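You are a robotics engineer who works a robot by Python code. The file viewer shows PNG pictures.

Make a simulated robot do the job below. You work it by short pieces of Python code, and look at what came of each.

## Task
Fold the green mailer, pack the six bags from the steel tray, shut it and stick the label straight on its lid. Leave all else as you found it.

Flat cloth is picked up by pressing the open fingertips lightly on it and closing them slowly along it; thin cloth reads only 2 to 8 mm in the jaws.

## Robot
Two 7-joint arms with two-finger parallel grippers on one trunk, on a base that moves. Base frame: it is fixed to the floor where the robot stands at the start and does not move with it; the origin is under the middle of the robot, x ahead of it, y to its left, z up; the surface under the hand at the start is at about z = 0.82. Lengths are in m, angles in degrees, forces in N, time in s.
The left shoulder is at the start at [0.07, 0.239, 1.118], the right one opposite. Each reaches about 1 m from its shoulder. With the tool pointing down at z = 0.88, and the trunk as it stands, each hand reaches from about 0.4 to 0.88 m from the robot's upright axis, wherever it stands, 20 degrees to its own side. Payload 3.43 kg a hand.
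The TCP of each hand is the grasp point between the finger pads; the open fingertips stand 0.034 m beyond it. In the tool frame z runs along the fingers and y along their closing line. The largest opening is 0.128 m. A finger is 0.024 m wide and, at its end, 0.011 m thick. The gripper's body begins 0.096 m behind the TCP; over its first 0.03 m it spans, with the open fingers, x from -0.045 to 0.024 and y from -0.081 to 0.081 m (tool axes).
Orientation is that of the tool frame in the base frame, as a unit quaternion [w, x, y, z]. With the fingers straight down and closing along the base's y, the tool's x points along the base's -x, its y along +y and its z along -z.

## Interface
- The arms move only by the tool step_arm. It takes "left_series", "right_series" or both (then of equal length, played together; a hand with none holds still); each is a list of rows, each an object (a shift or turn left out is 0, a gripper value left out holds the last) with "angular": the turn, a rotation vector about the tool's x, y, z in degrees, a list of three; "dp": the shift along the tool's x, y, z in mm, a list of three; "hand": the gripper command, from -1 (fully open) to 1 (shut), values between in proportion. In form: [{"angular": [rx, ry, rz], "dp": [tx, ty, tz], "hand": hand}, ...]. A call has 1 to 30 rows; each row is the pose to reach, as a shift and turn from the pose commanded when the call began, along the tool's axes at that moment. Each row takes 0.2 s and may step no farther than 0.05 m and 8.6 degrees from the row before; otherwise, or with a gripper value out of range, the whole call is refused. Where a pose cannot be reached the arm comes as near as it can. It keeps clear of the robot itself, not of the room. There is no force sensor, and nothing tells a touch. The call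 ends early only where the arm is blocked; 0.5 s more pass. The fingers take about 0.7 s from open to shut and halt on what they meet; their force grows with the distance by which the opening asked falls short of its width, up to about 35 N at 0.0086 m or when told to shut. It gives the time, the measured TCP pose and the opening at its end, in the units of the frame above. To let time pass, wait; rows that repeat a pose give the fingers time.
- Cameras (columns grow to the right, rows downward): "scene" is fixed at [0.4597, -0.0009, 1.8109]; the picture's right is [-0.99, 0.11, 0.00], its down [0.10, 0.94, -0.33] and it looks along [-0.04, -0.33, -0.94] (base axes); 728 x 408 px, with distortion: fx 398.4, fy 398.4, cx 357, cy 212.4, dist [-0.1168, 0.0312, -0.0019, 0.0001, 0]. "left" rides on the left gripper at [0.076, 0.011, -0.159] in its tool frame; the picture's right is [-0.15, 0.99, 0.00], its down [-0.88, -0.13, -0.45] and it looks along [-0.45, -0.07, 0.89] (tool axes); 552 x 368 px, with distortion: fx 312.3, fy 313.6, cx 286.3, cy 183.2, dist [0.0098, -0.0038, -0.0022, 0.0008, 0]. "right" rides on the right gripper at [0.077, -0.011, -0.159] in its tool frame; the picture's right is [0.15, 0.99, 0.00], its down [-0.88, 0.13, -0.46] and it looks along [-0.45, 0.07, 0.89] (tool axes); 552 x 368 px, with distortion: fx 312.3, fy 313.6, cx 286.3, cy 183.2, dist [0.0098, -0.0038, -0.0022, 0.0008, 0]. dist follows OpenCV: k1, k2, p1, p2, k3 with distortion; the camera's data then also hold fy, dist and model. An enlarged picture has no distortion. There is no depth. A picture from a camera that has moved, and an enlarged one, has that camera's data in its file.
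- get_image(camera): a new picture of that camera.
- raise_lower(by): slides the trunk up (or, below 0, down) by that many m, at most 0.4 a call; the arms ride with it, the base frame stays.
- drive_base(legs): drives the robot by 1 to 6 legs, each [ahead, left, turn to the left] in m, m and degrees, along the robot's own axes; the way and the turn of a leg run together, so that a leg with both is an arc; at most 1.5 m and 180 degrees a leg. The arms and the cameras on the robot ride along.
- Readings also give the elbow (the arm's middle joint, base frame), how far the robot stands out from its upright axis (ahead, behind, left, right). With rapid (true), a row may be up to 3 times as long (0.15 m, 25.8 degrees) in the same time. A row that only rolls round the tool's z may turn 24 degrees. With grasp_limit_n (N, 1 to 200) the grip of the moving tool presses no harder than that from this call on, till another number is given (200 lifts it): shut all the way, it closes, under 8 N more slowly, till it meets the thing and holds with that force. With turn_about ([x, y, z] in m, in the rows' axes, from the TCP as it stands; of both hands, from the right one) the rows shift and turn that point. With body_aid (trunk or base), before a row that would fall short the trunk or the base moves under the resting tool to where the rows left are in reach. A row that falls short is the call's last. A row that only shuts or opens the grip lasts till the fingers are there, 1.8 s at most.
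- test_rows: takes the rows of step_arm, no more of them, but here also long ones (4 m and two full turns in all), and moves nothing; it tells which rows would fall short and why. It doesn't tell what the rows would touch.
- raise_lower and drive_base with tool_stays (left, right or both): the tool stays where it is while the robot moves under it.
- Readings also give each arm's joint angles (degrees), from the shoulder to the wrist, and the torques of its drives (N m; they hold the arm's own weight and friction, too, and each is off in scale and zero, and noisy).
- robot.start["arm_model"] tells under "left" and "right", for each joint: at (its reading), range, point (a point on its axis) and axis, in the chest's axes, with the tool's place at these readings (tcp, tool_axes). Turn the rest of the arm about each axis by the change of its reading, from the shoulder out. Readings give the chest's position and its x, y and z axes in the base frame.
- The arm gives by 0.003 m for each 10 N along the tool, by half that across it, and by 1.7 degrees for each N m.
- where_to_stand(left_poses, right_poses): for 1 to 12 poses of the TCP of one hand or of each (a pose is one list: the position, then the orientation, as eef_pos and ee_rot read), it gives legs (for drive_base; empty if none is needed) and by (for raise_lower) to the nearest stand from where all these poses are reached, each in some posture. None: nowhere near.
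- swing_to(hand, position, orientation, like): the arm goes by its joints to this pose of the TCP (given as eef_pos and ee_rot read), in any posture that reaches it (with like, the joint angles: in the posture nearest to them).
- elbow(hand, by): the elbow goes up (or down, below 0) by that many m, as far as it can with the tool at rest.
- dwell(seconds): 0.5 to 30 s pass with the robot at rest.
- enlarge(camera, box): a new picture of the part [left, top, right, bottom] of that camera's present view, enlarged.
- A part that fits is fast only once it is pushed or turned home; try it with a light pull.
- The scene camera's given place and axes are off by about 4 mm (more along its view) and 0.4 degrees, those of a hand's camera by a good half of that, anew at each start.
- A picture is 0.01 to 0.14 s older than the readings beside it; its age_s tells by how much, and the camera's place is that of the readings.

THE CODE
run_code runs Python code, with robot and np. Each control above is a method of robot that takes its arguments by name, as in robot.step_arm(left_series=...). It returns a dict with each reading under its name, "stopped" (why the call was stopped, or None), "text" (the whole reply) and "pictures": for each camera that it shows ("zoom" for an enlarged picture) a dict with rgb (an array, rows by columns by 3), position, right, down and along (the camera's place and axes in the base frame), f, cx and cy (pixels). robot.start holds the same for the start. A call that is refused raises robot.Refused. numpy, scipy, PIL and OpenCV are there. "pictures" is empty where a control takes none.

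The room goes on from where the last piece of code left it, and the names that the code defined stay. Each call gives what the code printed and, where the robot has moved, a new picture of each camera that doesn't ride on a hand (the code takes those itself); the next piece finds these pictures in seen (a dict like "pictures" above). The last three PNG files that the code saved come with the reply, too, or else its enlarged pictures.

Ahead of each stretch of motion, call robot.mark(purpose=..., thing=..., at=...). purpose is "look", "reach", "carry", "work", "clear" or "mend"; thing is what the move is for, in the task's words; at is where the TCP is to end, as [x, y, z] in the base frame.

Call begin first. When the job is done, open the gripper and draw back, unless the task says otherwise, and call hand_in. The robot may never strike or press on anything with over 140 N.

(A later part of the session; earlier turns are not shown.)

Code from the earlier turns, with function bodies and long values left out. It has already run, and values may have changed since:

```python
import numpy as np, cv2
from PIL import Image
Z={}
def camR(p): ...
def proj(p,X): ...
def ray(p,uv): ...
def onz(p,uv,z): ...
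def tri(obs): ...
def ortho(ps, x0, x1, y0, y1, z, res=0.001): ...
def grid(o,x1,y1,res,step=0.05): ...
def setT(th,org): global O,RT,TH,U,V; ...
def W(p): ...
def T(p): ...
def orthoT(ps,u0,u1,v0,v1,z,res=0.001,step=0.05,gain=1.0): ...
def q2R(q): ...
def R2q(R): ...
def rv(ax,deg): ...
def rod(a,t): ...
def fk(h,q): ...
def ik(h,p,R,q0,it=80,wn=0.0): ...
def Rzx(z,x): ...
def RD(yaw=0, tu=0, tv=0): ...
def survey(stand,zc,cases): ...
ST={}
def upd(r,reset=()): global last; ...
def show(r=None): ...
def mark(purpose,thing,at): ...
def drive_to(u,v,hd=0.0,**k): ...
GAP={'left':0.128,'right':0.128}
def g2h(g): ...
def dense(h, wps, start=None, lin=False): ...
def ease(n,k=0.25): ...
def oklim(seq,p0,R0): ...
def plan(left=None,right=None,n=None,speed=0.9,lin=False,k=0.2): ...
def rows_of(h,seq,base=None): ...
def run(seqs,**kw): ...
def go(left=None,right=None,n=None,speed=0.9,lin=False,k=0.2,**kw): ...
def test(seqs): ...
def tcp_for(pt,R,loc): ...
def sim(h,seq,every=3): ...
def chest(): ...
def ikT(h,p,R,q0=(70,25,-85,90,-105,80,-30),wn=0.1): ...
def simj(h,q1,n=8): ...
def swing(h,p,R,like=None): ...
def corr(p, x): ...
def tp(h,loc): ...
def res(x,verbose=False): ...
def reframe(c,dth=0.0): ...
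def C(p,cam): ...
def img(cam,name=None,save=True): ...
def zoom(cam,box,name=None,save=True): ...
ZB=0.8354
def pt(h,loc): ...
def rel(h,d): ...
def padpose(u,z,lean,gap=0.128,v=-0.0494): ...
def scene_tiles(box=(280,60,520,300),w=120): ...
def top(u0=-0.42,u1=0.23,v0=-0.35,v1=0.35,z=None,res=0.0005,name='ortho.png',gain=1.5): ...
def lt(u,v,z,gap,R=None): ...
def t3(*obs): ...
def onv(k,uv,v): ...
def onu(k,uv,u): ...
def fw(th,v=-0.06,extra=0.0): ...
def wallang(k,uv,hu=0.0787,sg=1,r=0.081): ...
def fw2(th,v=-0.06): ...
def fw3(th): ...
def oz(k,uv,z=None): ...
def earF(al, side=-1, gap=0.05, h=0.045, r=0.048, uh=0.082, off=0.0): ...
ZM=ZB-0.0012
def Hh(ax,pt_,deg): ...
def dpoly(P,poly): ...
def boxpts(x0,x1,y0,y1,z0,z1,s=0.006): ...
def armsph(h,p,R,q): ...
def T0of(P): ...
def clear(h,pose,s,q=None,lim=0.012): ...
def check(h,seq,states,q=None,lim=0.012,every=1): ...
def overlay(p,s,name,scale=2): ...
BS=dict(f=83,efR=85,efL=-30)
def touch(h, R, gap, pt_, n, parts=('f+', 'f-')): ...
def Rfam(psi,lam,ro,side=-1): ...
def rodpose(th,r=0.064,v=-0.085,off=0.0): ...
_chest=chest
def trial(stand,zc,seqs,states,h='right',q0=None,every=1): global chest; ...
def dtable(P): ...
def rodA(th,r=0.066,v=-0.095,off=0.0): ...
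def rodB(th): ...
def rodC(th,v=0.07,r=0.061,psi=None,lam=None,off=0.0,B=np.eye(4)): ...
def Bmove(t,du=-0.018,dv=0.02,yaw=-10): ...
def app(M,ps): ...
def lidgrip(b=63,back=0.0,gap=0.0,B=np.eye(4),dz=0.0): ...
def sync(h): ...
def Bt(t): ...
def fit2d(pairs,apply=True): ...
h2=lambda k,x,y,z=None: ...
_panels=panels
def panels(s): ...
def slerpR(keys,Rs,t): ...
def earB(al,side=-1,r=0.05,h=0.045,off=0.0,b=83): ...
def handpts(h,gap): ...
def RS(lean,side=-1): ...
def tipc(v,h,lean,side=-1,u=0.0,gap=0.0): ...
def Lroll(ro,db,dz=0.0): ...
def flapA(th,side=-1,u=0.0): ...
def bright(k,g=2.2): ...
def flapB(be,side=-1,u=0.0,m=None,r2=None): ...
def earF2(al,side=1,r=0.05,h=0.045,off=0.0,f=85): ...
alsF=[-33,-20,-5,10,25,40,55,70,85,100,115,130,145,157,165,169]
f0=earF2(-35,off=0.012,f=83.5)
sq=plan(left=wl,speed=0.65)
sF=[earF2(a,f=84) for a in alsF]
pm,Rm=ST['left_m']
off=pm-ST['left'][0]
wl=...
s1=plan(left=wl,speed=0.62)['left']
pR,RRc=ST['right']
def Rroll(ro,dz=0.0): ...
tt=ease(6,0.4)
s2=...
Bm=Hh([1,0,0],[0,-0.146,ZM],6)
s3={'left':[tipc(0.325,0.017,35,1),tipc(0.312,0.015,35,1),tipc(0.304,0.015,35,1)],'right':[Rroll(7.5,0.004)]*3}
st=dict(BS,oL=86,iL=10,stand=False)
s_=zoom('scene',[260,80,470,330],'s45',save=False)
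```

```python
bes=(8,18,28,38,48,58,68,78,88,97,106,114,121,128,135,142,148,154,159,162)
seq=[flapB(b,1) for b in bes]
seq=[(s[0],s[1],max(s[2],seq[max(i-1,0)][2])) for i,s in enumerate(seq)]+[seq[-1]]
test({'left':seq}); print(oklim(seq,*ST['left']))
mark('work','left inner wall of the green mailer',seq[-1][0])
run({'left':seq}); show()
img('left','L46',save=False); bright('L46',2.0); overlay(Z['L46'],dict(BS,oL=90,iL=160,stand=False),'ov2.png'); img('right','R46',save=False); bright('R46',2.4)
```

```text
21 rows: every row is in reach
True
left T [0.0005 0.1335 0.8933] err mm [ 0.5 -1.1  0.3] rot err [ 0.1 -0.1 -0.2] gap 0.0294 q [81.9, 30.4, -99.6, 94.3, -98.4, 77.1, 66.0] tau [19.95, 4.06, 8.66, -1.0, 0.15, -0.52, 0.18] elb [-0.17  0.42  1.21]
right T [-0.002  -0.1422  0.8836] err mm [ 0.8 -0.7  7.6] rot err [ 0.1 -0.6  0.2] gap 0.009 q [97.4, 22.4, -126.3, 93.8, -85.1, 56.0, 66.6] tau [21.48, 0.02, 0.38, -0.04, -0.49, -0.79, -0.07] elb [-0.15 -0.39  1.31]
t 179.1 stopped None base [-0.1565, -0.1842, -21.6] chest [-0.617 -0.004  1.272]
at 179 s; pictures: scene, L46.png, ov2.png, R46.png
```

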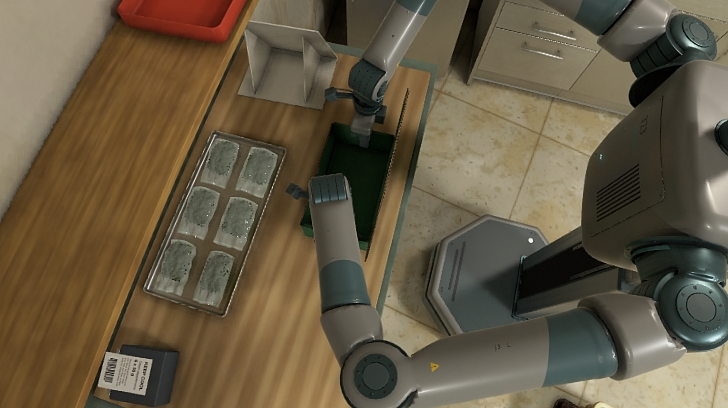

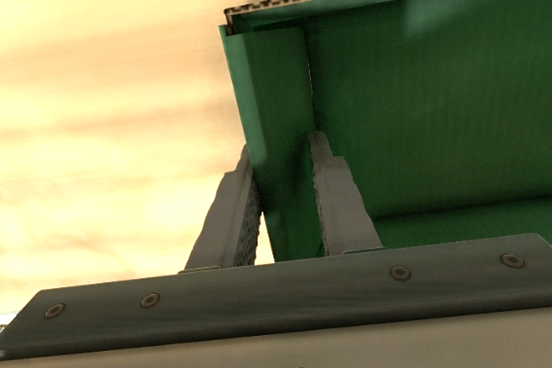

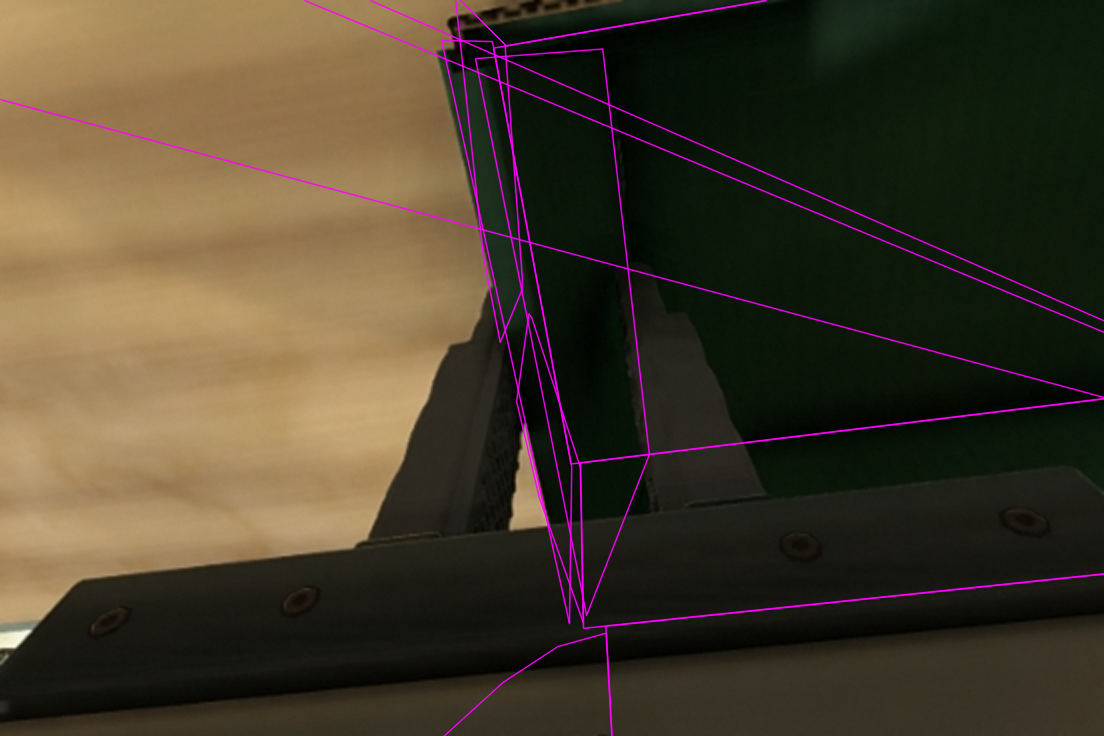

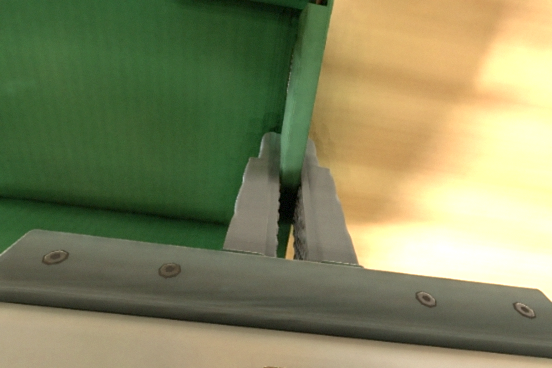

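```python
RL_=RS(0,1); z_=ST['left'][0][2]
seq=[(np.array([0,0.1485-g/2,z_-dz]),RL_,gc) for g,gc,dz in ((0.024,0.0287,0.0005),(0.019,0.024,0.001),(0.014,0.019,0.002),(0.011,0.014,0.002),(0.011,0.009,0.002),(0.011,0.0,0.002),(0.011,0.0,0.002))]
run({'left':seq},grasp_limit_n=200); show(); zoom('left',[220,0,360,140],'l47',save=False); bright('l47',2.4)
p_=ST['left'][0]
seq=[(p_+[0,0,-d],RL_,0.0) for d in (0.0,0.003,0.006,0.009,0.012,0.015,0.018,0.018)]
mark('work','left inner wall of the green mailer (press it home)',seq[-1][0])
run({'left':seq},grasp_limit_n=18); show(); zoom('left',[220,0,360,140],'l48',save=False); bright('l48',2.4)
pm=ST['left_m'][0]
seq=[(np.array([0,0.1425,pm[2]-0.005]),RL_,0.0),(np.array([0,0.1425,pm[2]-0.002]),RL_,0.0),(np.array([0,0.1425,pm[2]-0.001]),RL_,0.026),(np.array([0,0.1425,pm[2]-0.001]),RL_,0.026)]
run({'left':seq}); show(); zoom('left',[200,0,400,200],'l49',save=False); bright('l49',2.4)
```

```text
left T [0.0012 0.1392 0.8945] err mm [ 1.2 -3.8  3.5] rot err [-1.2  0.4  0.3] gap 0.018 q [81.5, 31.8, -98.9, 94.5, -97.8, 76.2, 65.0] tau [17.79, 4.29, 5.03, -2.18, -0.53, 0.77, -0.12] elb [-0.17  0.43  1.21]
right T [-0.0018 -0.1425  0.8834] err mm [ 0.9 -0.9  7.4] rot err [ 0.1 -0.7  0.2] gap 0.0087 q [97.4, 22.4, -126.3, 93.6, -85.1, 55.9, 66.5] tau [21.21, -0.21, 0.74, -0.15, 0.22, -0.23, -0.33] elb [-0.15 -0.39  1.3 ]
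t 181.0 stopped None base [-0.1565, -0.1842, -21.6] chest [-0.616 -0.005  1.272]
left T [0.001  0.1397 0.8878] err mm [ 1.  -3.3 14.8] rot err [-0.9 -0.4  0.5] gap 0.0182 q [80.8, 31.4, -99.2, 94.0, -99.1, 75.7, 65.3] tau [9.83, 5.2, 0.49, -3.4, -0.53, 0.31, 0.12] elb [-0.17  0.43  1.21]
right T [-0.0014 -0.1424  0.8829] err mm [ 1.3 -0.9  6.9] rot err [ 0.1 -0.7  0.2] gap 0.0087 q [97.2, 22.3, -126.2, 93.2, -84.9, 56.0, 66.2] tau [21.01, 0.08, 0.69, 0.52, 0.75, 0.32, -0.48] elb [-0.15 -0.39  1.31]
t 183.1 stopped None base [-0.1565, -0.1842, -21.6] chest [-0.618 -0.005  1.272]
left T [-0.0002  0.1418  0.8853] err mm [-0.2 -0.7 -1.5] rot err [ 0.  -0.1 -0.1] gap 0.0259 q [81.0, 31.4, -99.5, 94.5, -99.3, 76.4, 65.5] tau [22.4, 5.02, 7.81, -0.61, -0.01, 0.54, 0.32] elb [-0.17  0.42  1.21]
right T [-0.0012 -0.1418  0.8828] err mm [ 1.5 -0.3  6.8] rot err [ 0.4 -0.7  0.1] gap 0.0085 q [97.5, 22.4, -126.3, 93.9, -85.1, 55.8, 66.7] tau [22.35, 0.79, 0.42, -0.25, -0.4, -0.45, -0.14] elb [-0.15 -0.39  1.31]
t 184.1 stopped None base [-0.1565, -0.1842, -21.6] chest [-0.616 -0.006  1.273]
at 184 s; pictures: scene, l47.png, l48.png, l49.png
```

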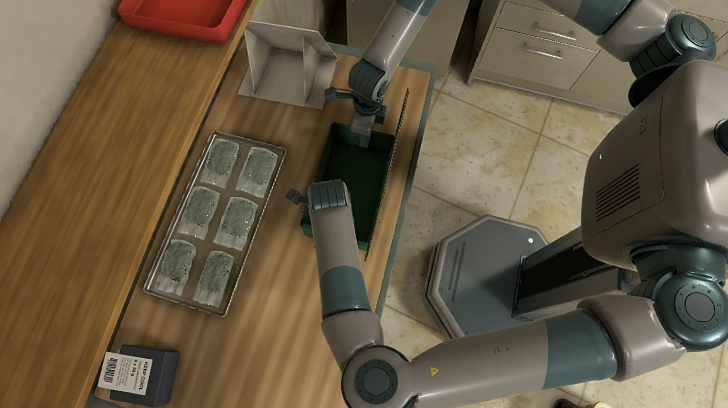

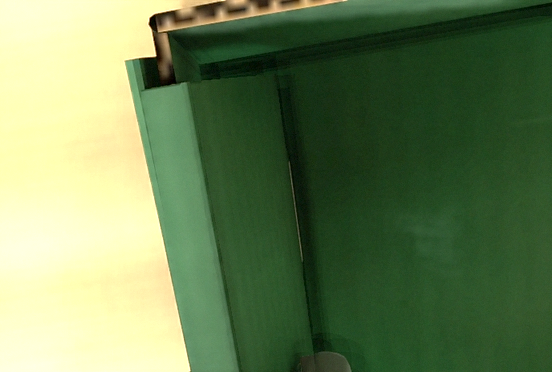

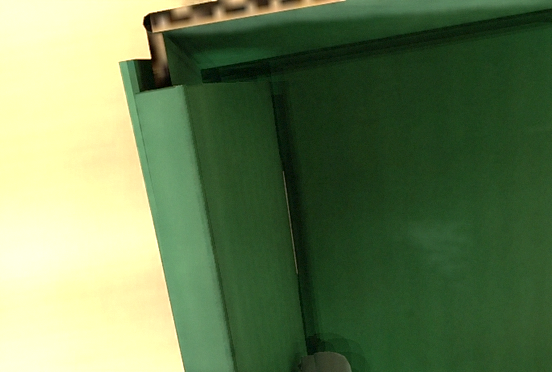

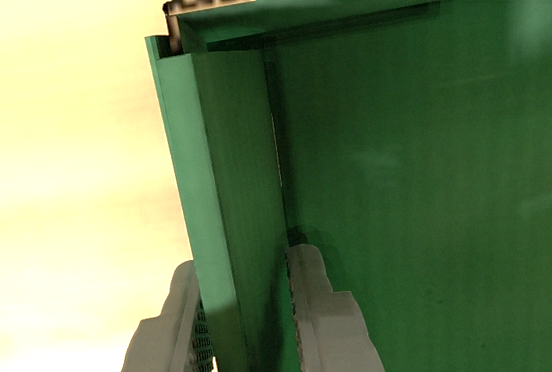

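```python
zoom('scene',[330,215,390,265],'s50',save=False); bright('s50',2.6); zoom('left',[230,150,400,290],'l50',save=False); bright('l50',3.0); zoom('left',[215,0,325,90],'l50b',save=False); bright('l50b',3.0)
```

```text
at 184 s; pictures: s50.png, l50.png, l50b.png
```

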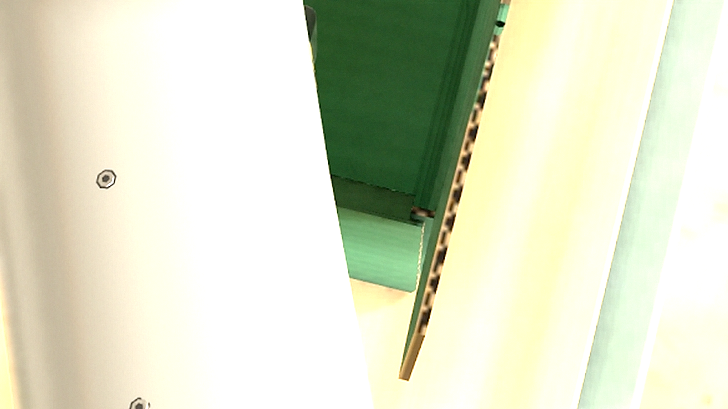

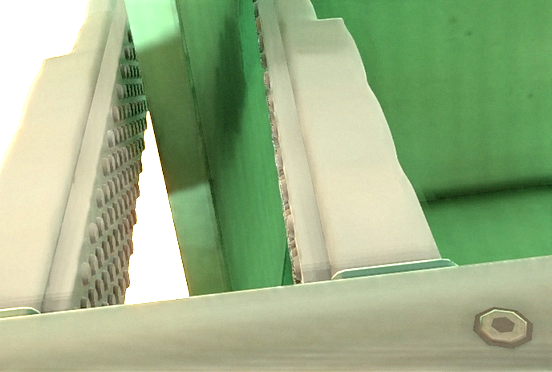

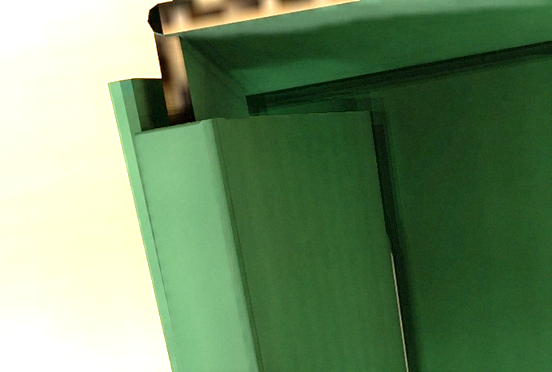

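```python
print(oz('l50b',(397,300),ZB+0.001),oz('l50b',(140,170),ZB+0.08),oz('l50b',(210,170),ZB+0.083))
def pinchL(lean,g,gc,h=0.010):
    R=RS(lean,1); return (tcp_for([0,0.1485,ZM+h],R,[0,-g/2,0.034]),R,gc)
print(RS(0,1)[:,1])
seq=[pinchL(-1,0.026,0.03,0.014),pinchL(-3,0.025,0.03),pinchL(-3,0.022,0.015),pinchL(-1.5,0.018,0.0),pinchL(0.5,0.016,0.0),pinchL(2.5,0.014,0.0),pinchL(4,0.012,0.0),pinchL(4,0.011,0.0),pinchL(2,0.010,0.0),pinchL(0.5,0.010,0.0)]
mark('mend','left inner wall of the green mailer',seq[-1][0])
run({'left':seq},grasp_limit_n=200); show(); zoom('left',[215,0,325,90],'l51',save=False); bright('l51',3.0)
```

```text
[0.0462 0.1238 0.8364] [0.0717 0.1464 0.9154] [0.0709 0.1399 0.9184]
[-0. -1.  0.]
left T [0.0008 0.1425 0.8809] err mm [ 0.8 -1.3  2.7] rot err [ 0.4 -0.   0.3] gap 0.0086 q [81.3, 31.1, -100.5, 93.8, -98.8, 75.4, 65.4] tau [19.35, 3.9, 7.56, -2.59, -0.12, -0.61, -0.17] elb [-0.17  0.42  1.21]
right T [-0.0004 -0.1432  0.883 ] err mm [ 2.4 -1.7  7. ] rot err [-0.1 -0.5  0.1] gap 0.0085 q [97.4, 22.4, -126.3, 93.5, -84.9, 56.2, 66.3] tau [20.82, -1.81, 1.61, 0.82, 0.34, -0.94, -0.35] elb [-0.15 -0.39  1.3 ]
t 186.5 stopped None base [-0.1565, -0.1842, -21.6] chest [-0.618 -0.005  1.272]
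at 186 s; pictures: scene, l51.png
```

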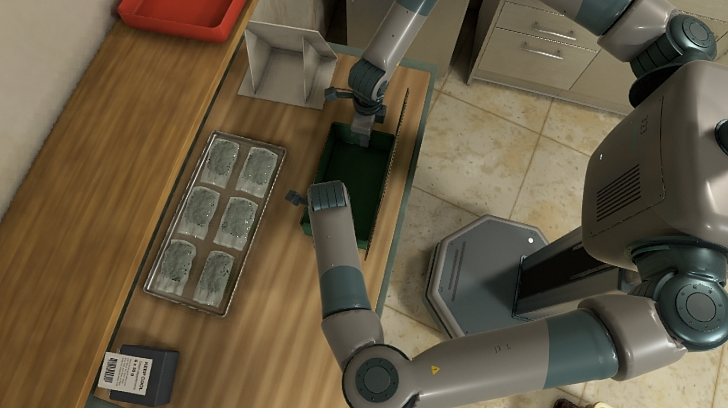

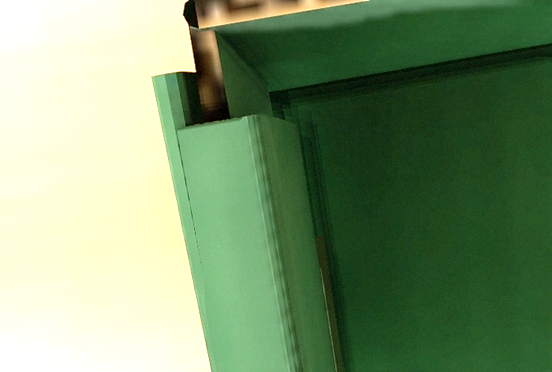

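```python
p_=np.array([0,0.1428,ST['left'][0][2]])
seq=[(p_+[0,0,-d],RL_,0.0) for d in (0.0,0.003,0.006,0.009,0.012,0.015,0.017,0.017)]
mark('work','left inner wall of the green mailer (press it home)',seq[-1][0])
run({'left':seq},grasp_limit_n=18); show(); zoom('left',[215,0,325,90],'l52',save=False); bright('l52',3.0)
pm=ST['left_m'][0]
seq=[(np.array([0,0.1425,pm[2]-0.004]),RL_,0.0),(np.array([0,0.1425,pm[2]-0.001]),RL_,0.0),(np.array([0,0.1425,pm[2]+0.001]),RL_,0.03),(np.array([0,0.1425,pm[2]+0.002]),RL_,0.03)]
run({'left':seq}); show(); zoom('left',[215,0,325,90],'l53',save=False); bright('l53',3.0); zoom('left',[200,0,400,200],'l53b',save=False); bright('l53b',2.4)
```

```text
left T [0.0022 0.1415 0.8723] err mm [ 2.2 -1.3 11.1] rot err [ 0.1 -0.5  0.4] gap 0.0096 q [80.5, 30.8, -100.7, 93.2, -99.9, 74.9, 65.6] tau [12.64, 0.94, 3.36, -1.34, 0.13, -1.34, -0.08] elb [-0.17  0.42  1.2 ]
right T [-0.0004 -0.1431  0.8829] err mm [ 2.3 -1.6  6.9] rot err [-0.1 -0.5  0.1] gap 0.0089 q [97.3, 22.3, -126.3, 93.2, -84.8, 56.3, 66.1] tau [20.5, -1.87, 2.0, 0.91, 0.77, -0.72, -0.53] elb [-0.15 -0.39  1.31]
t 188.1 stopped None base [-0.1565, -0.1842, -21.6] chest [-0.617 -0.005  1.272]
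left T [0.     0.1413 0.8747] err mm [ 0.  -1.2  0.4] rot err [-0.   0.1  0.3] gap 0.0302 q [80.6, 31.0, -100.6, 93.8, -99.4, 75.4, 65.6] tau [22.33, 4.18, 8.45, -1.95, 0.07, -0.4, 0.15] elb [-0.17  0.42  1.2 ]
right T [-0.0003 -0.1429  0.8828] err mm [ 2.5 -1.4  6.8] rot err [-0.1 -0.6 -0. ] gap 0.0089 q [97.5, 22.5, -126.3, 93.7, -85.1, 56.1, 66.7] tau [21.19, -1.42, 1.67, -0.06, 0.19, -1.0, -0.41] elb [-0.15 -0.39  1.3 ]
t 190.0 stopped None base [-0.1565, -0.1842, -21.6] chest [-0.616 -0.004  1.271]
at 190 s; pictures: scene, l52.png, l53.png, l53b.png
```

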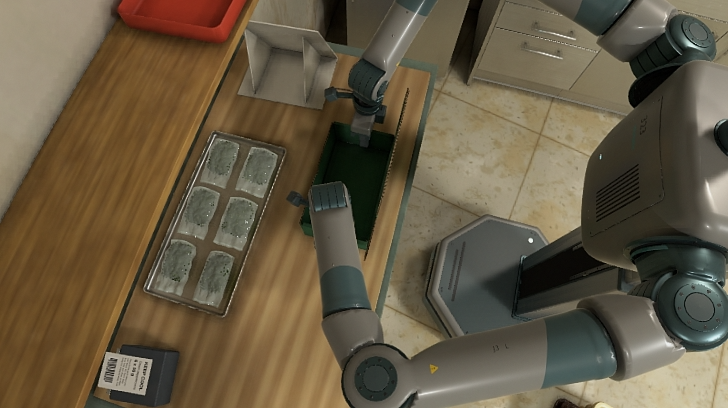

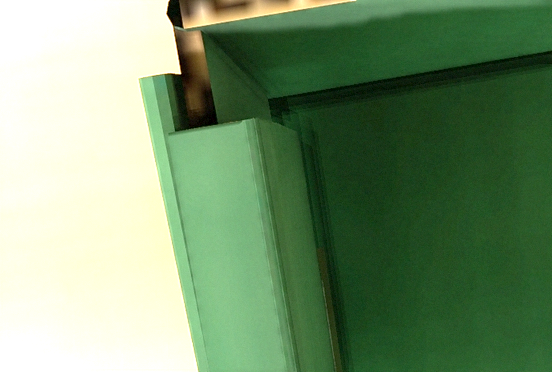

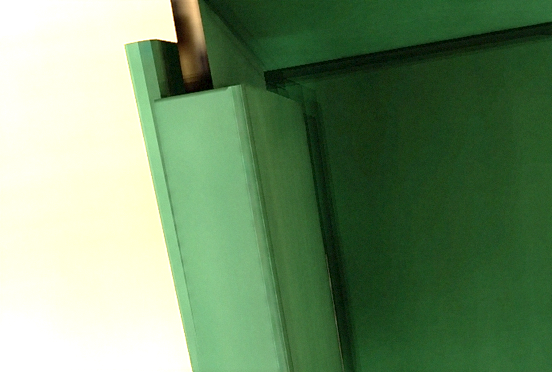

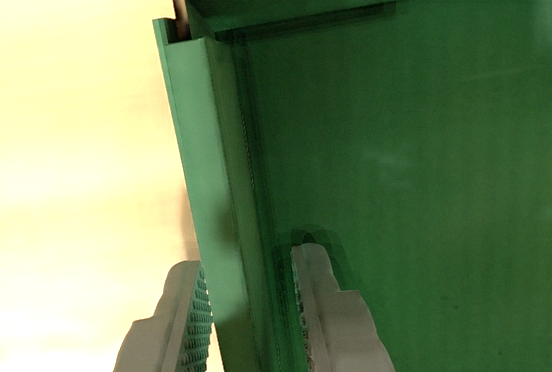

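```python
BS.update(oL=90,iL=180,ebL=90,efL=90,f=84,b=87)
ts=top(u0=0.17,u1=0.48,v0=-0.12,v1=0.5,z=0.845,res=0.0004,gain=1.4,name='tray.png')
zoom('scene',[190,135,290,205],'bagz')
```

```text
at 190 s; pictures: tray.png, bagz.png
```

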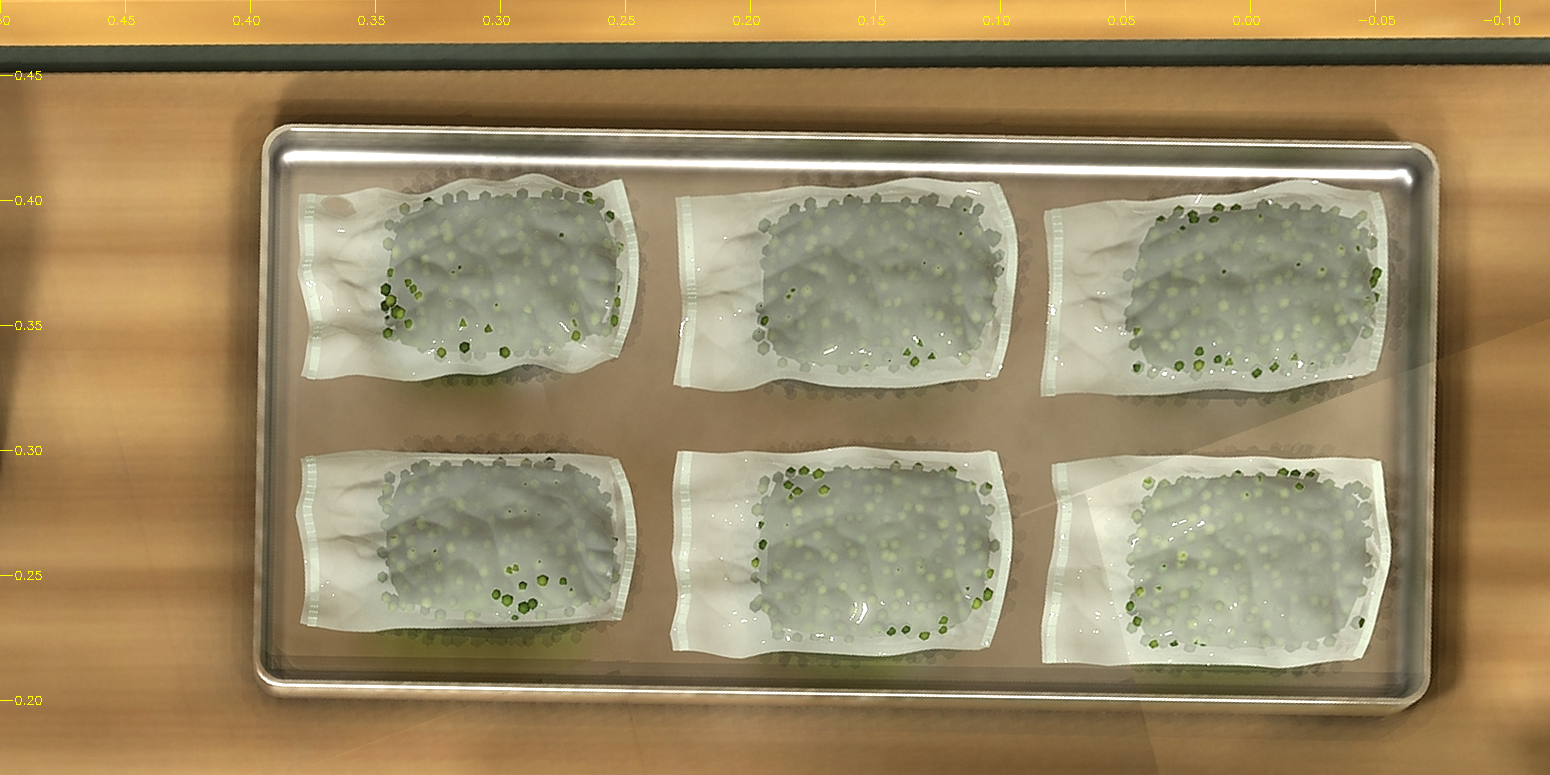

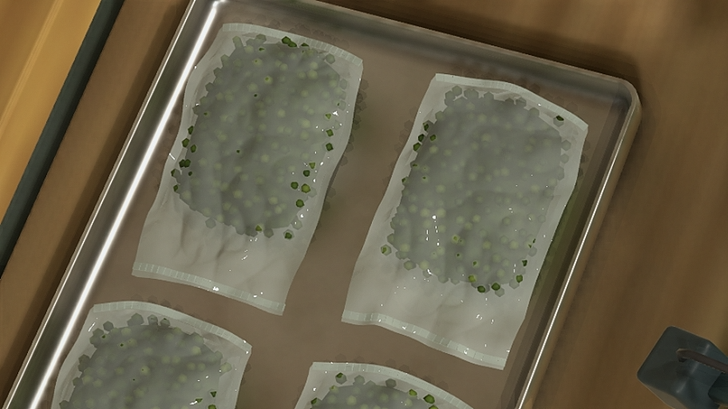

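```python
Image.fromarray(cv2.resize(Z['R20']['rgb'][:130,180:552],None,fx=4,fy=4,interpolation=cv2.INTER_CUBIC)).save('a1.png')
Image.fromarray(cv2.resize(Z['R23']['rgb'],None,fx=2,fy=2,interpolation=cv2.INTER_CUBIC)).save('a2.png')
zoom('scene',[0,0,300,408],'sh')
```

```text
at 190 s; pictures: a1.png, a2.png, sh.png
```

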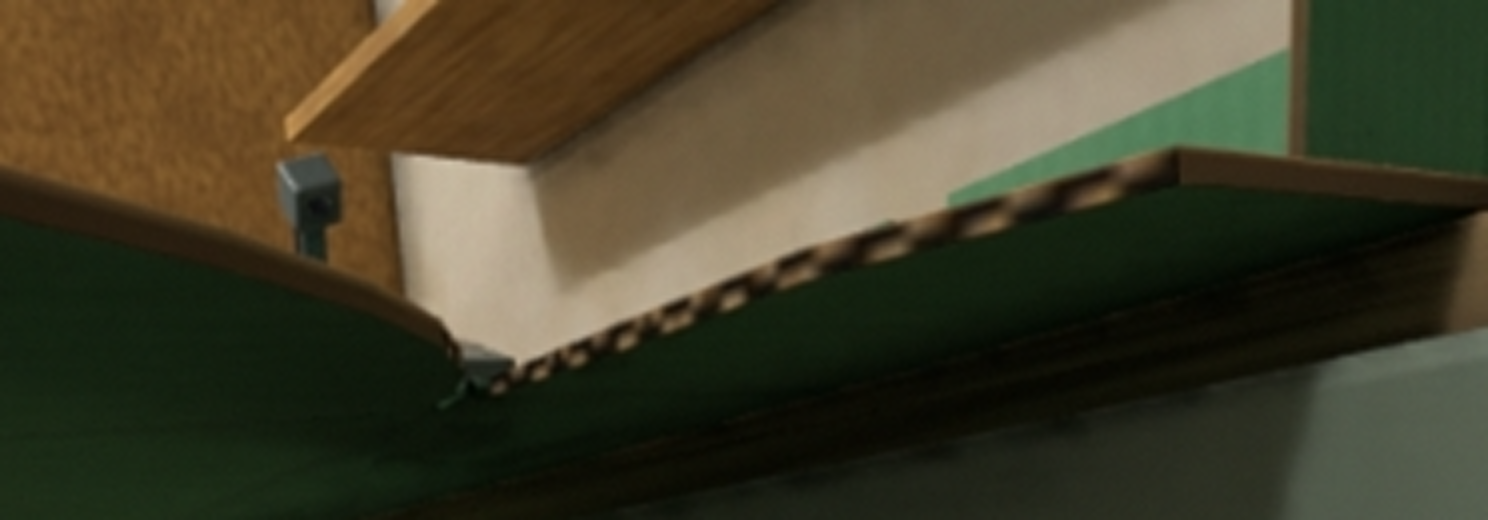

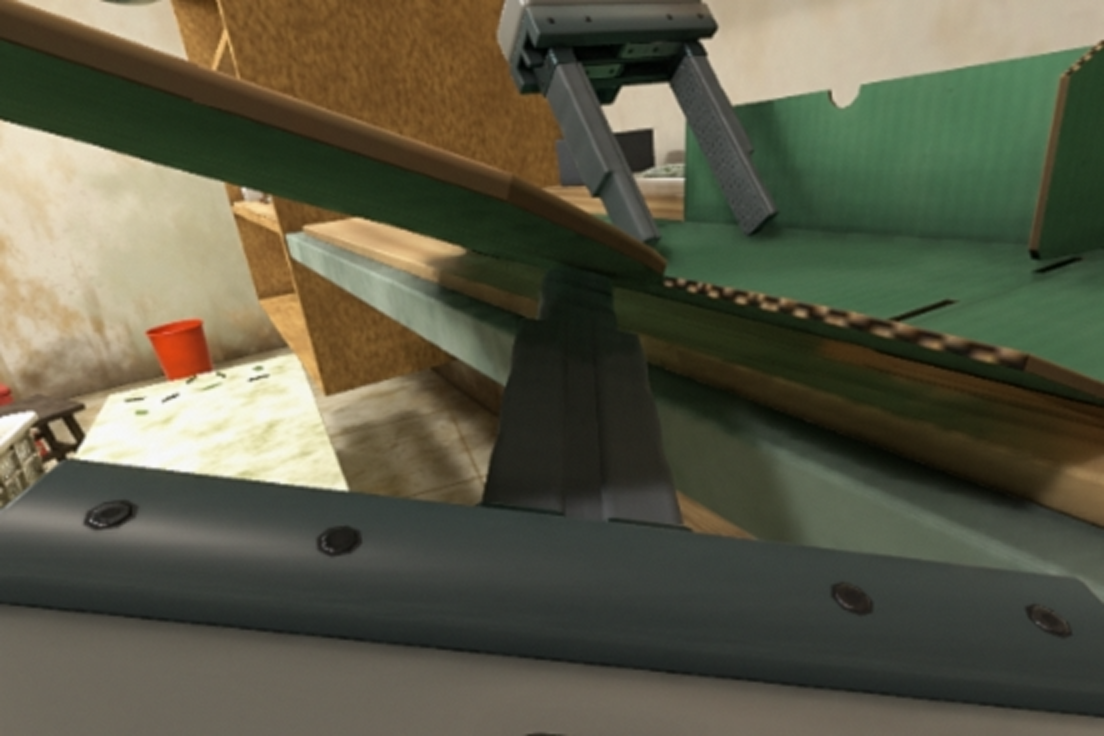

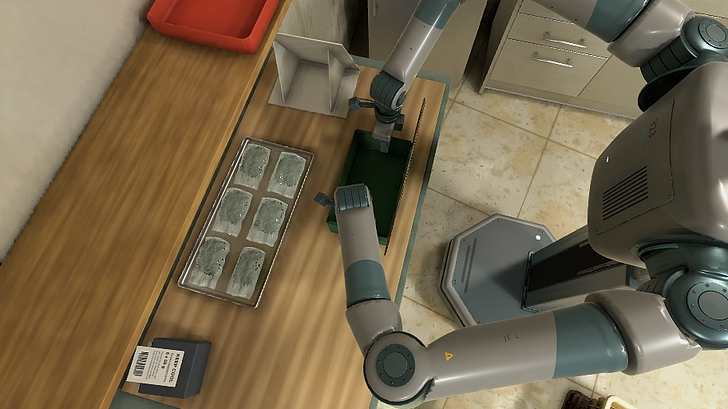

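```python
def plane(k,a,b):
    p=Z[k]; r=ray(p,[a,b]); n=np.cross(r[0],r[1]); n/=np.linalg.norm(n); return n@RT,T(p['position'])
def line(pa,pb,vs=(-0.3,0.2,0.7)):
    for v in vs:
        A=np.array([pa[0],pb[0],[0,1,0]]); print(np.round(np.linalg.solve(A,[pa[0]@pa[1],pb[0]@pb[1],v]),3),end=' ')
    print()
def lineV(pa,pb,v):
    pass
pS=plane('sh',(292,0),(110,408)); pR=plane('R20',(253.2,35),(290,0)); line(pS,pR)
o=T(Z['R20']['position']); d=ray(Z['R20'],[(253.2,35)])[0]@RT; t=(pS[1]-o)@pS[0]/(d@pS[0]); print('corner',o+d*t)
pS2=plane('sh',(148,22),(0,262)); pR2=plane('R20',(312.5,41.2),(373.8,0)); line(pS2,pR2)
Image.fromarray(np.hstack([Z['R24']['rgb'],Z['R26']['rgb']])).save('a1.png')
t3(('R24',112,55),('R23',145,176)); t3(('R24',167,172),('R26',139,33))
print(T(onz(Z['R24'],[(184,238)],0.0)),T(onz(Z['R26'],[(56,119)],0.0)))
```

```text
[ 0.234 -0.3    1.231] [0.232 0.2   1.229] [0.229 0.7   1.227] 
corner [0.229  0.6876 1.2269]
[ 0.489 -0.3    1.244] [0.492 0.2   1.24 ] [0.495 0.7   1.236] 
[-0.1455  1.6432  0.4106] h mm -424.8 [7.9 7.9]
[-0.1946  0.3641  0.5328] h mm -302.6 [8.7 8.7]
[[-0.2173  0.6144  0.    ]] [[-0.6542  0.6456  0.    ]]
at 190 s; pictures: a1.png
```

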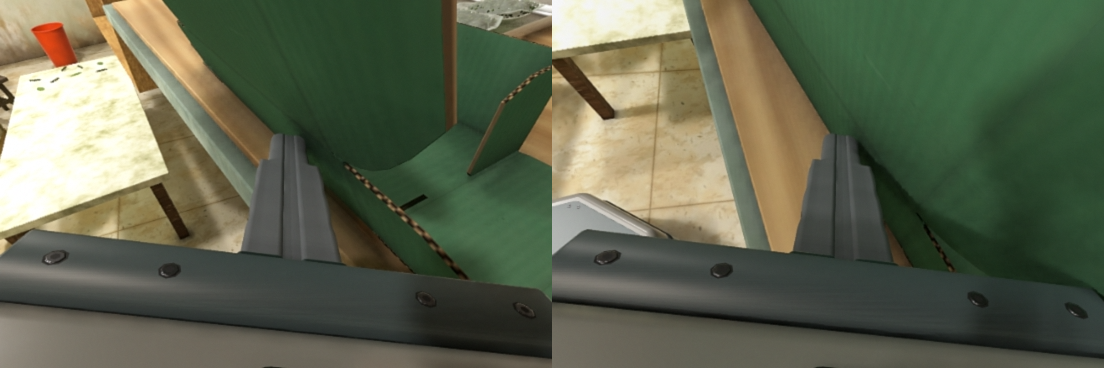

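```python
SHELF=W(np.array([[0.23,-0.9,1.228],[0.49,-0.9,1.228],[0.49,0.69,1.228],[0.23,0.69,1.228]]))
WALL=W(np.array([[0.49,-0.9,0.8],[0.49,1.0,0.8],[0.49,1.0,1.5],[0.49,-0.9,1.5]]))
_p2=panels
def panels(s):
    o=_p2(s)
    if s.get('stand',True): o['SHELF']=T(SHELF); o['WALL']=T(WALL)
    return o
def overlay(p,s,name,scale=2,gain=1.0):
    o=cv2.resize(np.clip(p['rgb']*gain,0,255).astype(np.uint8),None,fx=scale,fy=scale,interpolation=cv2.INTER_CUBIC)
    for k,poly in _panels(s).items():
        if ((W(poly)-p['position'])@p['along']).min()<0.04: continue
        uv=(proj(p,W(poly))+0.5)*scale-0.5
        if np.abs(uv).max()>2500: continue
        cv2.polylines(o,[np.round(uv*8).astype(np.int32)],True,(255,0,255),1,cv2.LINE_AA,3)
    Image.fromarray(o).save(name)
BAGS=[W([u,v,0]) for u,v in [(0.255,-0.002),(0.259,0.149),(0.264,0.300),(0.363,-0.002),(0.366,0.148),(0.369,0.298)]]
def bagpose(u,v,z,gap,lean=35,tu=0,yaw=90):
    R=RD(yaw,tu,lean); return (tcp_for([u,v,z],R,[-0.004,0,0.034]),R,gap)
for st in ((-0.43,0.06),(-0.40,0.08)):
    print(st)
    ps=[bagpose(*T(b)[:2],0.84,0.08) for b in BAGS]+[bagpose(0.004,-0.065,0.85,0.07,15),bagpose(0.004,0.038,0.85,0.07,15),bagpose(0.1,0.0,0.99,0.04,28,-12)]
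    for p in ps: trial(st,1.27,[p],BS,h='left',q0=[70,25,-85,70,-80,65,-50])
```

```text
(-0.43, 0.06)
l 0 [0.255 0.014 0.87 ] [ 68  17 -84  69 -84  56 -47] f+/table:2 f-/table:2
l 0 [0.259 0.165 0.87 ] [ 67  31 -81  73 -78  60 -59] f+/table:2 f-/table:2
l 0 [0.264 0.316 0.87 ] [ 66  41 -78  66 -71  67 -76] f+/table:2 f-/table:2
l 0 [0.363 0.014 0.87 ] [ 73  -8 -76   8 -72  69 -85] f+/table:2 f-/table:2 IK2mm/0deg
l 0 [0.366 0.164 0.87 ] [ 71  12 -77  28 -71  71 -84] f+/table:2 f-/table:2
l 0 [0.369 0.314 0.87 ] [  74   13  -75    4  -67   83 -106] f+/table:2 f-/table:2 IK8mm/0deg
l 0 [ 0.004 -0.06   0.884] [  75    9  -99  109 -112   70   14] 
l 0 [0.004 0.043 0.884] [  74   23  -99  120 -113   70   10] 
l 0 [0.093 0.012 1.021] [  83   26  -89  120 -112   65   10] 
(-0.4, 0.08)
l 0 [0.255 0.014 0.87 ] [ 68  17 -86  76 -88  53 -40] f+/table:2 f-/table:2
l 0 [0.259 0.165 0.87 ] [ 66  33 -83  81 -81  57 -52] f+/table:2 f-/table:2
l 0 [0.264 0.316 0.87 ] [ 65  44 -79  76 -73  63 -69] f+/table:2 f-/table:2
l 0 [0.363 0.014 0.87 ] [ 70   3 -80  37 -77  63 -67] f+/table:2 f-/table:2
l 0 [0.366 0.164 0.87 ] [ 69  18 -79  46 -74  66 -72] f+/table:2 f-/table:2
l 0 [0.369 0.314 0.87 ] [ 69  27 -76  39 -69  74 -87] f+/table:2 f-/table:2
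l 0 [ 0.004 -0.06   0.884] [  74    5  -99  111 -114   72   19] 
l 0 [0.004 0.043 0.884] [  73   20  -99  123 -115   72   16] 
l 0 [0.093 0.012 1.021] [  83   23  -90  123 -115   67   16]
at 190 s; pictures: none, as the robot has not moved
```

```python
import inspect
show()
print(BS)
```

```text
left T [0.     0.1413 0.8747] err mm [ 0.  -1.2  0.4] rot err [-0.   0.1  0.3] gap 0.0302 q [80.6, 31.0, -100.6, 93.8, -99.4, 75.4, 65.6] tau [22.33, 4.18, 8.45, -1.95, 0.07, -0.4, 0.15] elb [-0.17  0.42  1.2 ]
right T [-0.0003 -0.1429  0.8828] err mm [ 2.5 -1.4  6.8] rot err [-0.1 -0.6 -0. ] gap 0.0089 q [97.5, 22.5, -126.3, 93.7, -85.1, 56.1, 66.7] tau [21.19, -1.42, 1.67, -0.06, 0.19, -1.0, -0.41] elb [-0.15 -0.39  1.3 ]
t 190.0 stopped None base [-0.1565, -0.1842, -21.6] chest [-0.616 -0.004  1.271]
{'f': 84, 'efR': 90, 'efL': 90, 'b': 87, 'lid': 0, 'ebR': 90, 'oR': 90, 'iR': 180, 'ebL': 90, 'oL': 90, 'iL': 180}
at 190 s; pictures: none, as the robot has not moved
```

```python
p=img('scene','sc0'); 
z=zoom('scene',[150,150,480,400],'sc1')
```

```text
at 190 s; pictures: sc0.png, sc1.png
```

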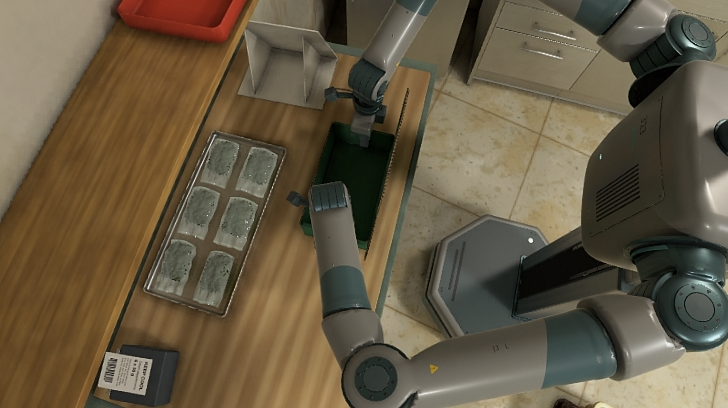

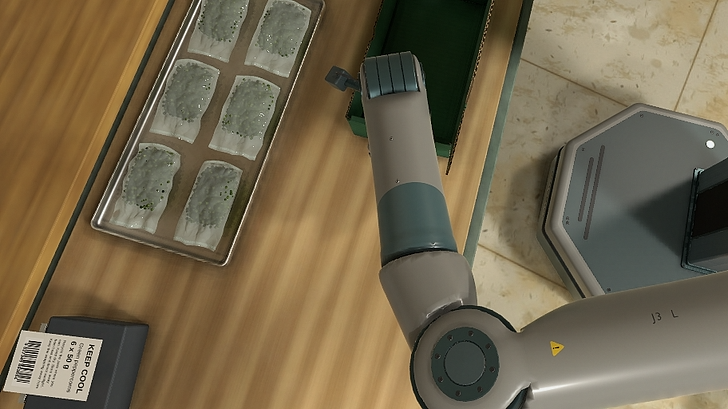

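```python
RW=[((-0.001,-0.1425,0.886),RD(-180),0.030),((0,-0.143,0.925),RD(-180),0.032),((0,-0.15,0.97),RD(-178,0,-6),0.032),((0.005,-0.215,1.01),RD(-170,0,-25),0.032)]
LW=[((0,0.1425,0.885),RD(180),0.030),((0,0.1425,0.925),RD(180),0.032),((0.0,0.150,0.965),RD(176,0,5),0.034),((0.02,0.215,0.975),RD(140,0,20),0.06)]
RW=[(np.array(a),b,c) for a,b,c in RW]; LW=[(np.array(a),b,c) for a,b,c in LW]
S1=plan(left=LW,right=RW,speed=0.7)
ql=check('left',S1['left'],BS,lim=0.008,every=1); qr=check('right',S1['right'],BS,lim=0.008,every=1)
sv=dict(ST); ST['left']=LW[-1][:2]; ST['right']=RW[-1][:2]; gs=dict(GAP); GAP['left']=0.06; GAP['right']=0.032
RW2=[((-0.03,-0.31,1.06),RD(-140,0,-15),0.04),((-0.15,-0.38,1.12),RD(-100,0,0),0.04)]
LW2=[((0.03,0.235,0.955),RD(90,0,35),0.08)]
RW2=[(np.array(a),b,c) for a,b,c in RW2]; LW2=[(np.array(a),b,c) for a,b,c in LW2]
S2=plan(left=LW2,right=RW2,speed=0.8)
ql=check('left',S2['left'],BS,q=ql,lim=0.015); qr=check('right',S2['right'],BS,q=qr,lim=0.015)
ST.update(sv); GAP.update(gs)
for f in (0.25,0.5,0.75,1):
    d=np.array([0.216,0.084,0])*f
    for h,w,q in (('left',LW2,ql),('right',RW2,qr)):
        chest=lambda:(np.array([-0.616,-0.004,1.271])+d,np.eye(3))
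        print(f,h,clear(h,(w[-1][0]+d,w[-1][1],w[-1][2]),BS,q,0.04)[1])
chest=_chest
```

```text
l 0 [0.    0.142 0.89 ] [  82   31 -100   94  -98   76   65] 
l 1 [0.    0.142 0.92 ] [ 84  32 -99  96 -96  79  66] 
l 2 [0.    0.147 0.957] [ 86  34 -97  98 -93  79  62] 
l 3 [0.    0.154 0.967] [ 86  37 -95  99 -92  77  56] 
l 4 [0.001 0.162 0.97 ] [ 86  39 -95  99 -91  76  49] 
l 5 [0.003 0.17  0.972] [ 86  40 -94  99 -90  74  42] 
l 6 [0.006 0.179 0.973] [ 85  42 -93  99 -89  73  34] 
l 7 [0.009 0.188 0.974] [ 84  44 -92  98 -87  72  26] 
l 8 [0.013 0.199 0.975] [ 83  45 -91  97 -85  71  18] 
l 9 [0.018 0.209 0.975] [ 83  46 -90  95 -83  71   9] 
l 10 [0.02  0.215 0.975] [ 82  47 -89  94 -82  71   5] 
r 0 [-0.002 -0.142  0.877] [  96   22 -126   92  -84   56   65] f+/efR:5 f+/ebR:5 f+/oR:1 f+/iR:7 f-/efR:5 f-/ebR:5 f-/iR:3
r 1 [-0.001 -0.142  0.885] [  97   23 -126   93  -84   57   65] 
r 2 [-0.    -0.143  0.905] [  99   23 -125   93  -82   58   65] 
r 3 [ 0.    -0.143  0.933] [ 101   24 -124   95  -81   59   64] 
r 4 [ 0.    -0.147  0.96 ] [ 103   27 -122   96  -78   59   60] 
r 5 [ 0.    -0.153  0.976] [ 103   31 -120   97  -76   59   56] 
r 6 [ 0.001 -0.162  0.988] [ 103   34 -119   98  -75   58   52] 
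r 7 [ 0.001 -0.174  0.998] [ 103   38 -117   98  -72   57   46] 
r 8 [ 0.003 -0.189  1.006] [ 102   41 -115   98  -70   57   39] 
r 9 [ 0.004 -0.206  1.009] [ 100   44 -113   97  -67   57   33] 
r 10 [ 0.005 -0.215  1.01 ] [  99   46 -112   96  -65   57   29] 
l 0 [0.02  0.216 0.974] [ 82  47 -89  94 -82  70   3] 
l 1 [0.021 0.217 0.973] [ 81  48 -89  94 -81  70  -2] 
l 2 [0.022 0.219 0.971] [ 80  48 -88  94 -81  69  -7] 
l 3 [0.023 0.221 0.969] [ 79  49 -87  93 -80  68 -12] 
l 4 [0.024 0.222 0.968] [ 79  49 -86  93 -80  67 -18] 
l 5 [0.025 0.224 0.966] [ 78  50 -86  93 -79  66 -24] 
l 6 [0.025 0.226 0.964] [ 77  50 -85  92 -78  66 -30] 
l 7 [0.026 0.228 0.962] [ 76  50 -84  91 -77  65 -36] 
l 8 [0.027 0.229 0.961] [ 75  50 -83  90 -75  65 -42] 
l 9 [0.028 0.231 0.959] [ 74  50 -82  89 -74  65 -48] 
l 10 [0.029 0.233 0.957] [ 73  51 -81  88 -73  65 -54] 
l 11 [0.03  0.234 0.956] [ 72  50 -81  87 -71  66 -59] 
l 12 [0.03  0.235 0.955] [ 72  50 -80  87 -71  66 -61] 
r 0 [ 0.004 -0.225  1.015] [ 100   47 -112   96  -65   58   26] 
r 1 [-0.    -0.243  1.023] [ 101   48 -112   96  -66   61   21] 
r 2 [-0.006 -0.264  1.034] [ 103   50 -111   97  -67   64   15] 
r 3 [-0.014 -0.284  1.044] [ 104   52 -111   99  -68   67    9] 
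r 4 [-0.024 -0.301  1.054] [ 106   54 -111  100  -70   69    4] 
r 5 [-0.034 -0.315  1.063] [ 107   55 -111  102  -71   72   -1] 
r 6 [-0.046 -0.328  1.073] [ 109   57 -111  104  -72   75   -6] 
r 7 [-0.061 -0.341  1.082] [ 110   58 -111  106  -73   77  -11] 
r 8 [-0.079 -0.352  1.091] [ 112   60 -111  109  -74   80  -15] 
r 9 [-0.099 -0.363  1.1  ] [ 114   62 -111  113  -75   83  -19] 
r 10 [-0.12  -0.371  1.109] [ 116   64 -111  117  -77   86  -23] 
r 11 [-0.139 -0.377  1.116] [ 118   66 -111  120  -77   88  -26] 
r 12 [-0.15 -0.38  1.12] [ 119   67 -111  122  -78   89  -28] 
0.25 left []
0.25 right []
0.5 left ['arm2/SHELF:50']
0.5 right []
0.75 left ['arm2/SHELF:16']
0.75 right []
1 left ['arm2/SHELF:8']
1 right []
at 190 s; pictures: none, as the robot has not moved
```

```python
mark('clear','green mailer',RW[-1][0])
# first let the right fingers open while its downward preload comes off
S1['right'][0]=(np.array([-0.001,-0.1425,0.881]),RD(-180),0.03)
S1['right'][1]=(np.array([-0.0005,-0.1428,0.885]),RD(-180),0.03)
S1['right'][2]=(np.array([0,-0.143,0.897]),RD(-180),0.031)
print(oklim(S1['right'],*ST['right']))
r=run(S1,grasp_limit_n=200); show()
img('right','r1'); bright('r1',2.0)
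zoom('scene',[280,90,440,270],'sc1'); bright('sc1',2.0)
```

```text
True
left T [0.0208 0.2149 0.9733] err mm [ 0.8 -0.1 -1.7] rot err [ 0.   0.  -0.2] gap 0.0601 q [81.0, 47.2, -88.1, 94.4, -82.7, 71.1, 5.0] tau [19.93, 5.54, 9.07, -1.42, 0.19, -0.63, 0.22] elb [-0.23  0.52  1.23]
right T [ 0.0058 -0.2171  1.01  ] err mm [ 0.8 -2.1  0. ] rot err [-0.2  0.   0.1] gap 0.0318 q [99.3, 46.2, -111.4, 97.0, -66.1, 57.1, 30.2] tau [25.84, -1.6, 5.72, 0.13, 0.0, -0.64, -0.21] elb [-0.24 -0.54  1.32]
t 193.9 stopped None base [-0.1565, -0.1842, -21.6] chest [-0.614 -0.006  1.276]
at 194 s; pictures: scene, r1.png, sc1.png
```

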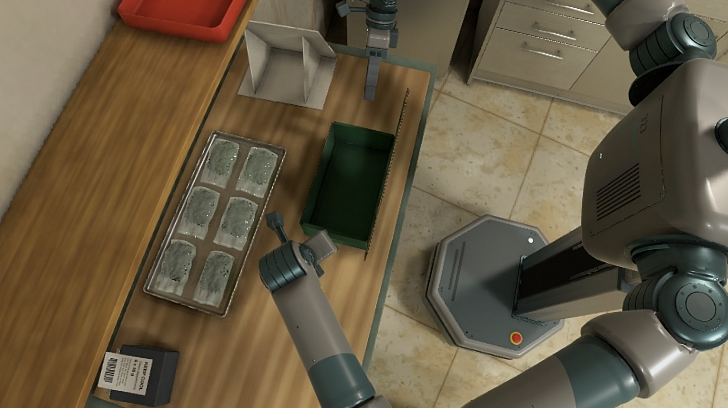

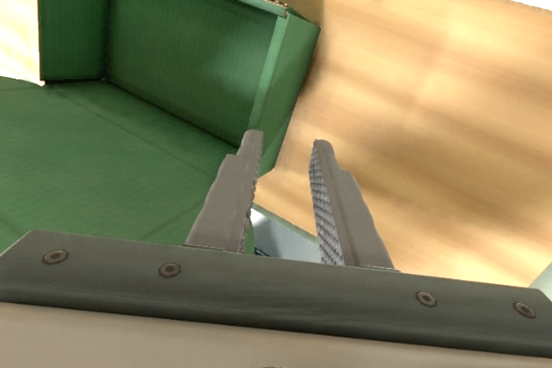

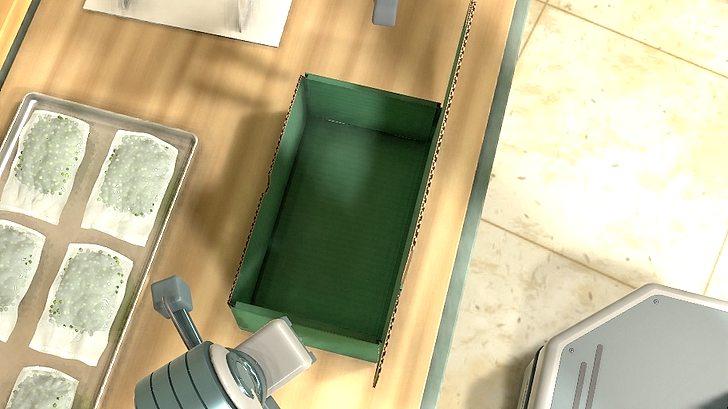

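```python
zoom('right',[30,0,190,107],'r2'); bright('r2',2.6)
zoom('scene',[320,115,400,160],'sc2'); bright('sc2',3.0)
overlay(Z['sc1'],BS,'ov.png',scale=2,gain=2.0)
```

```text
at 194 s; pictures: r2.png, sc2.png, ov.png
```

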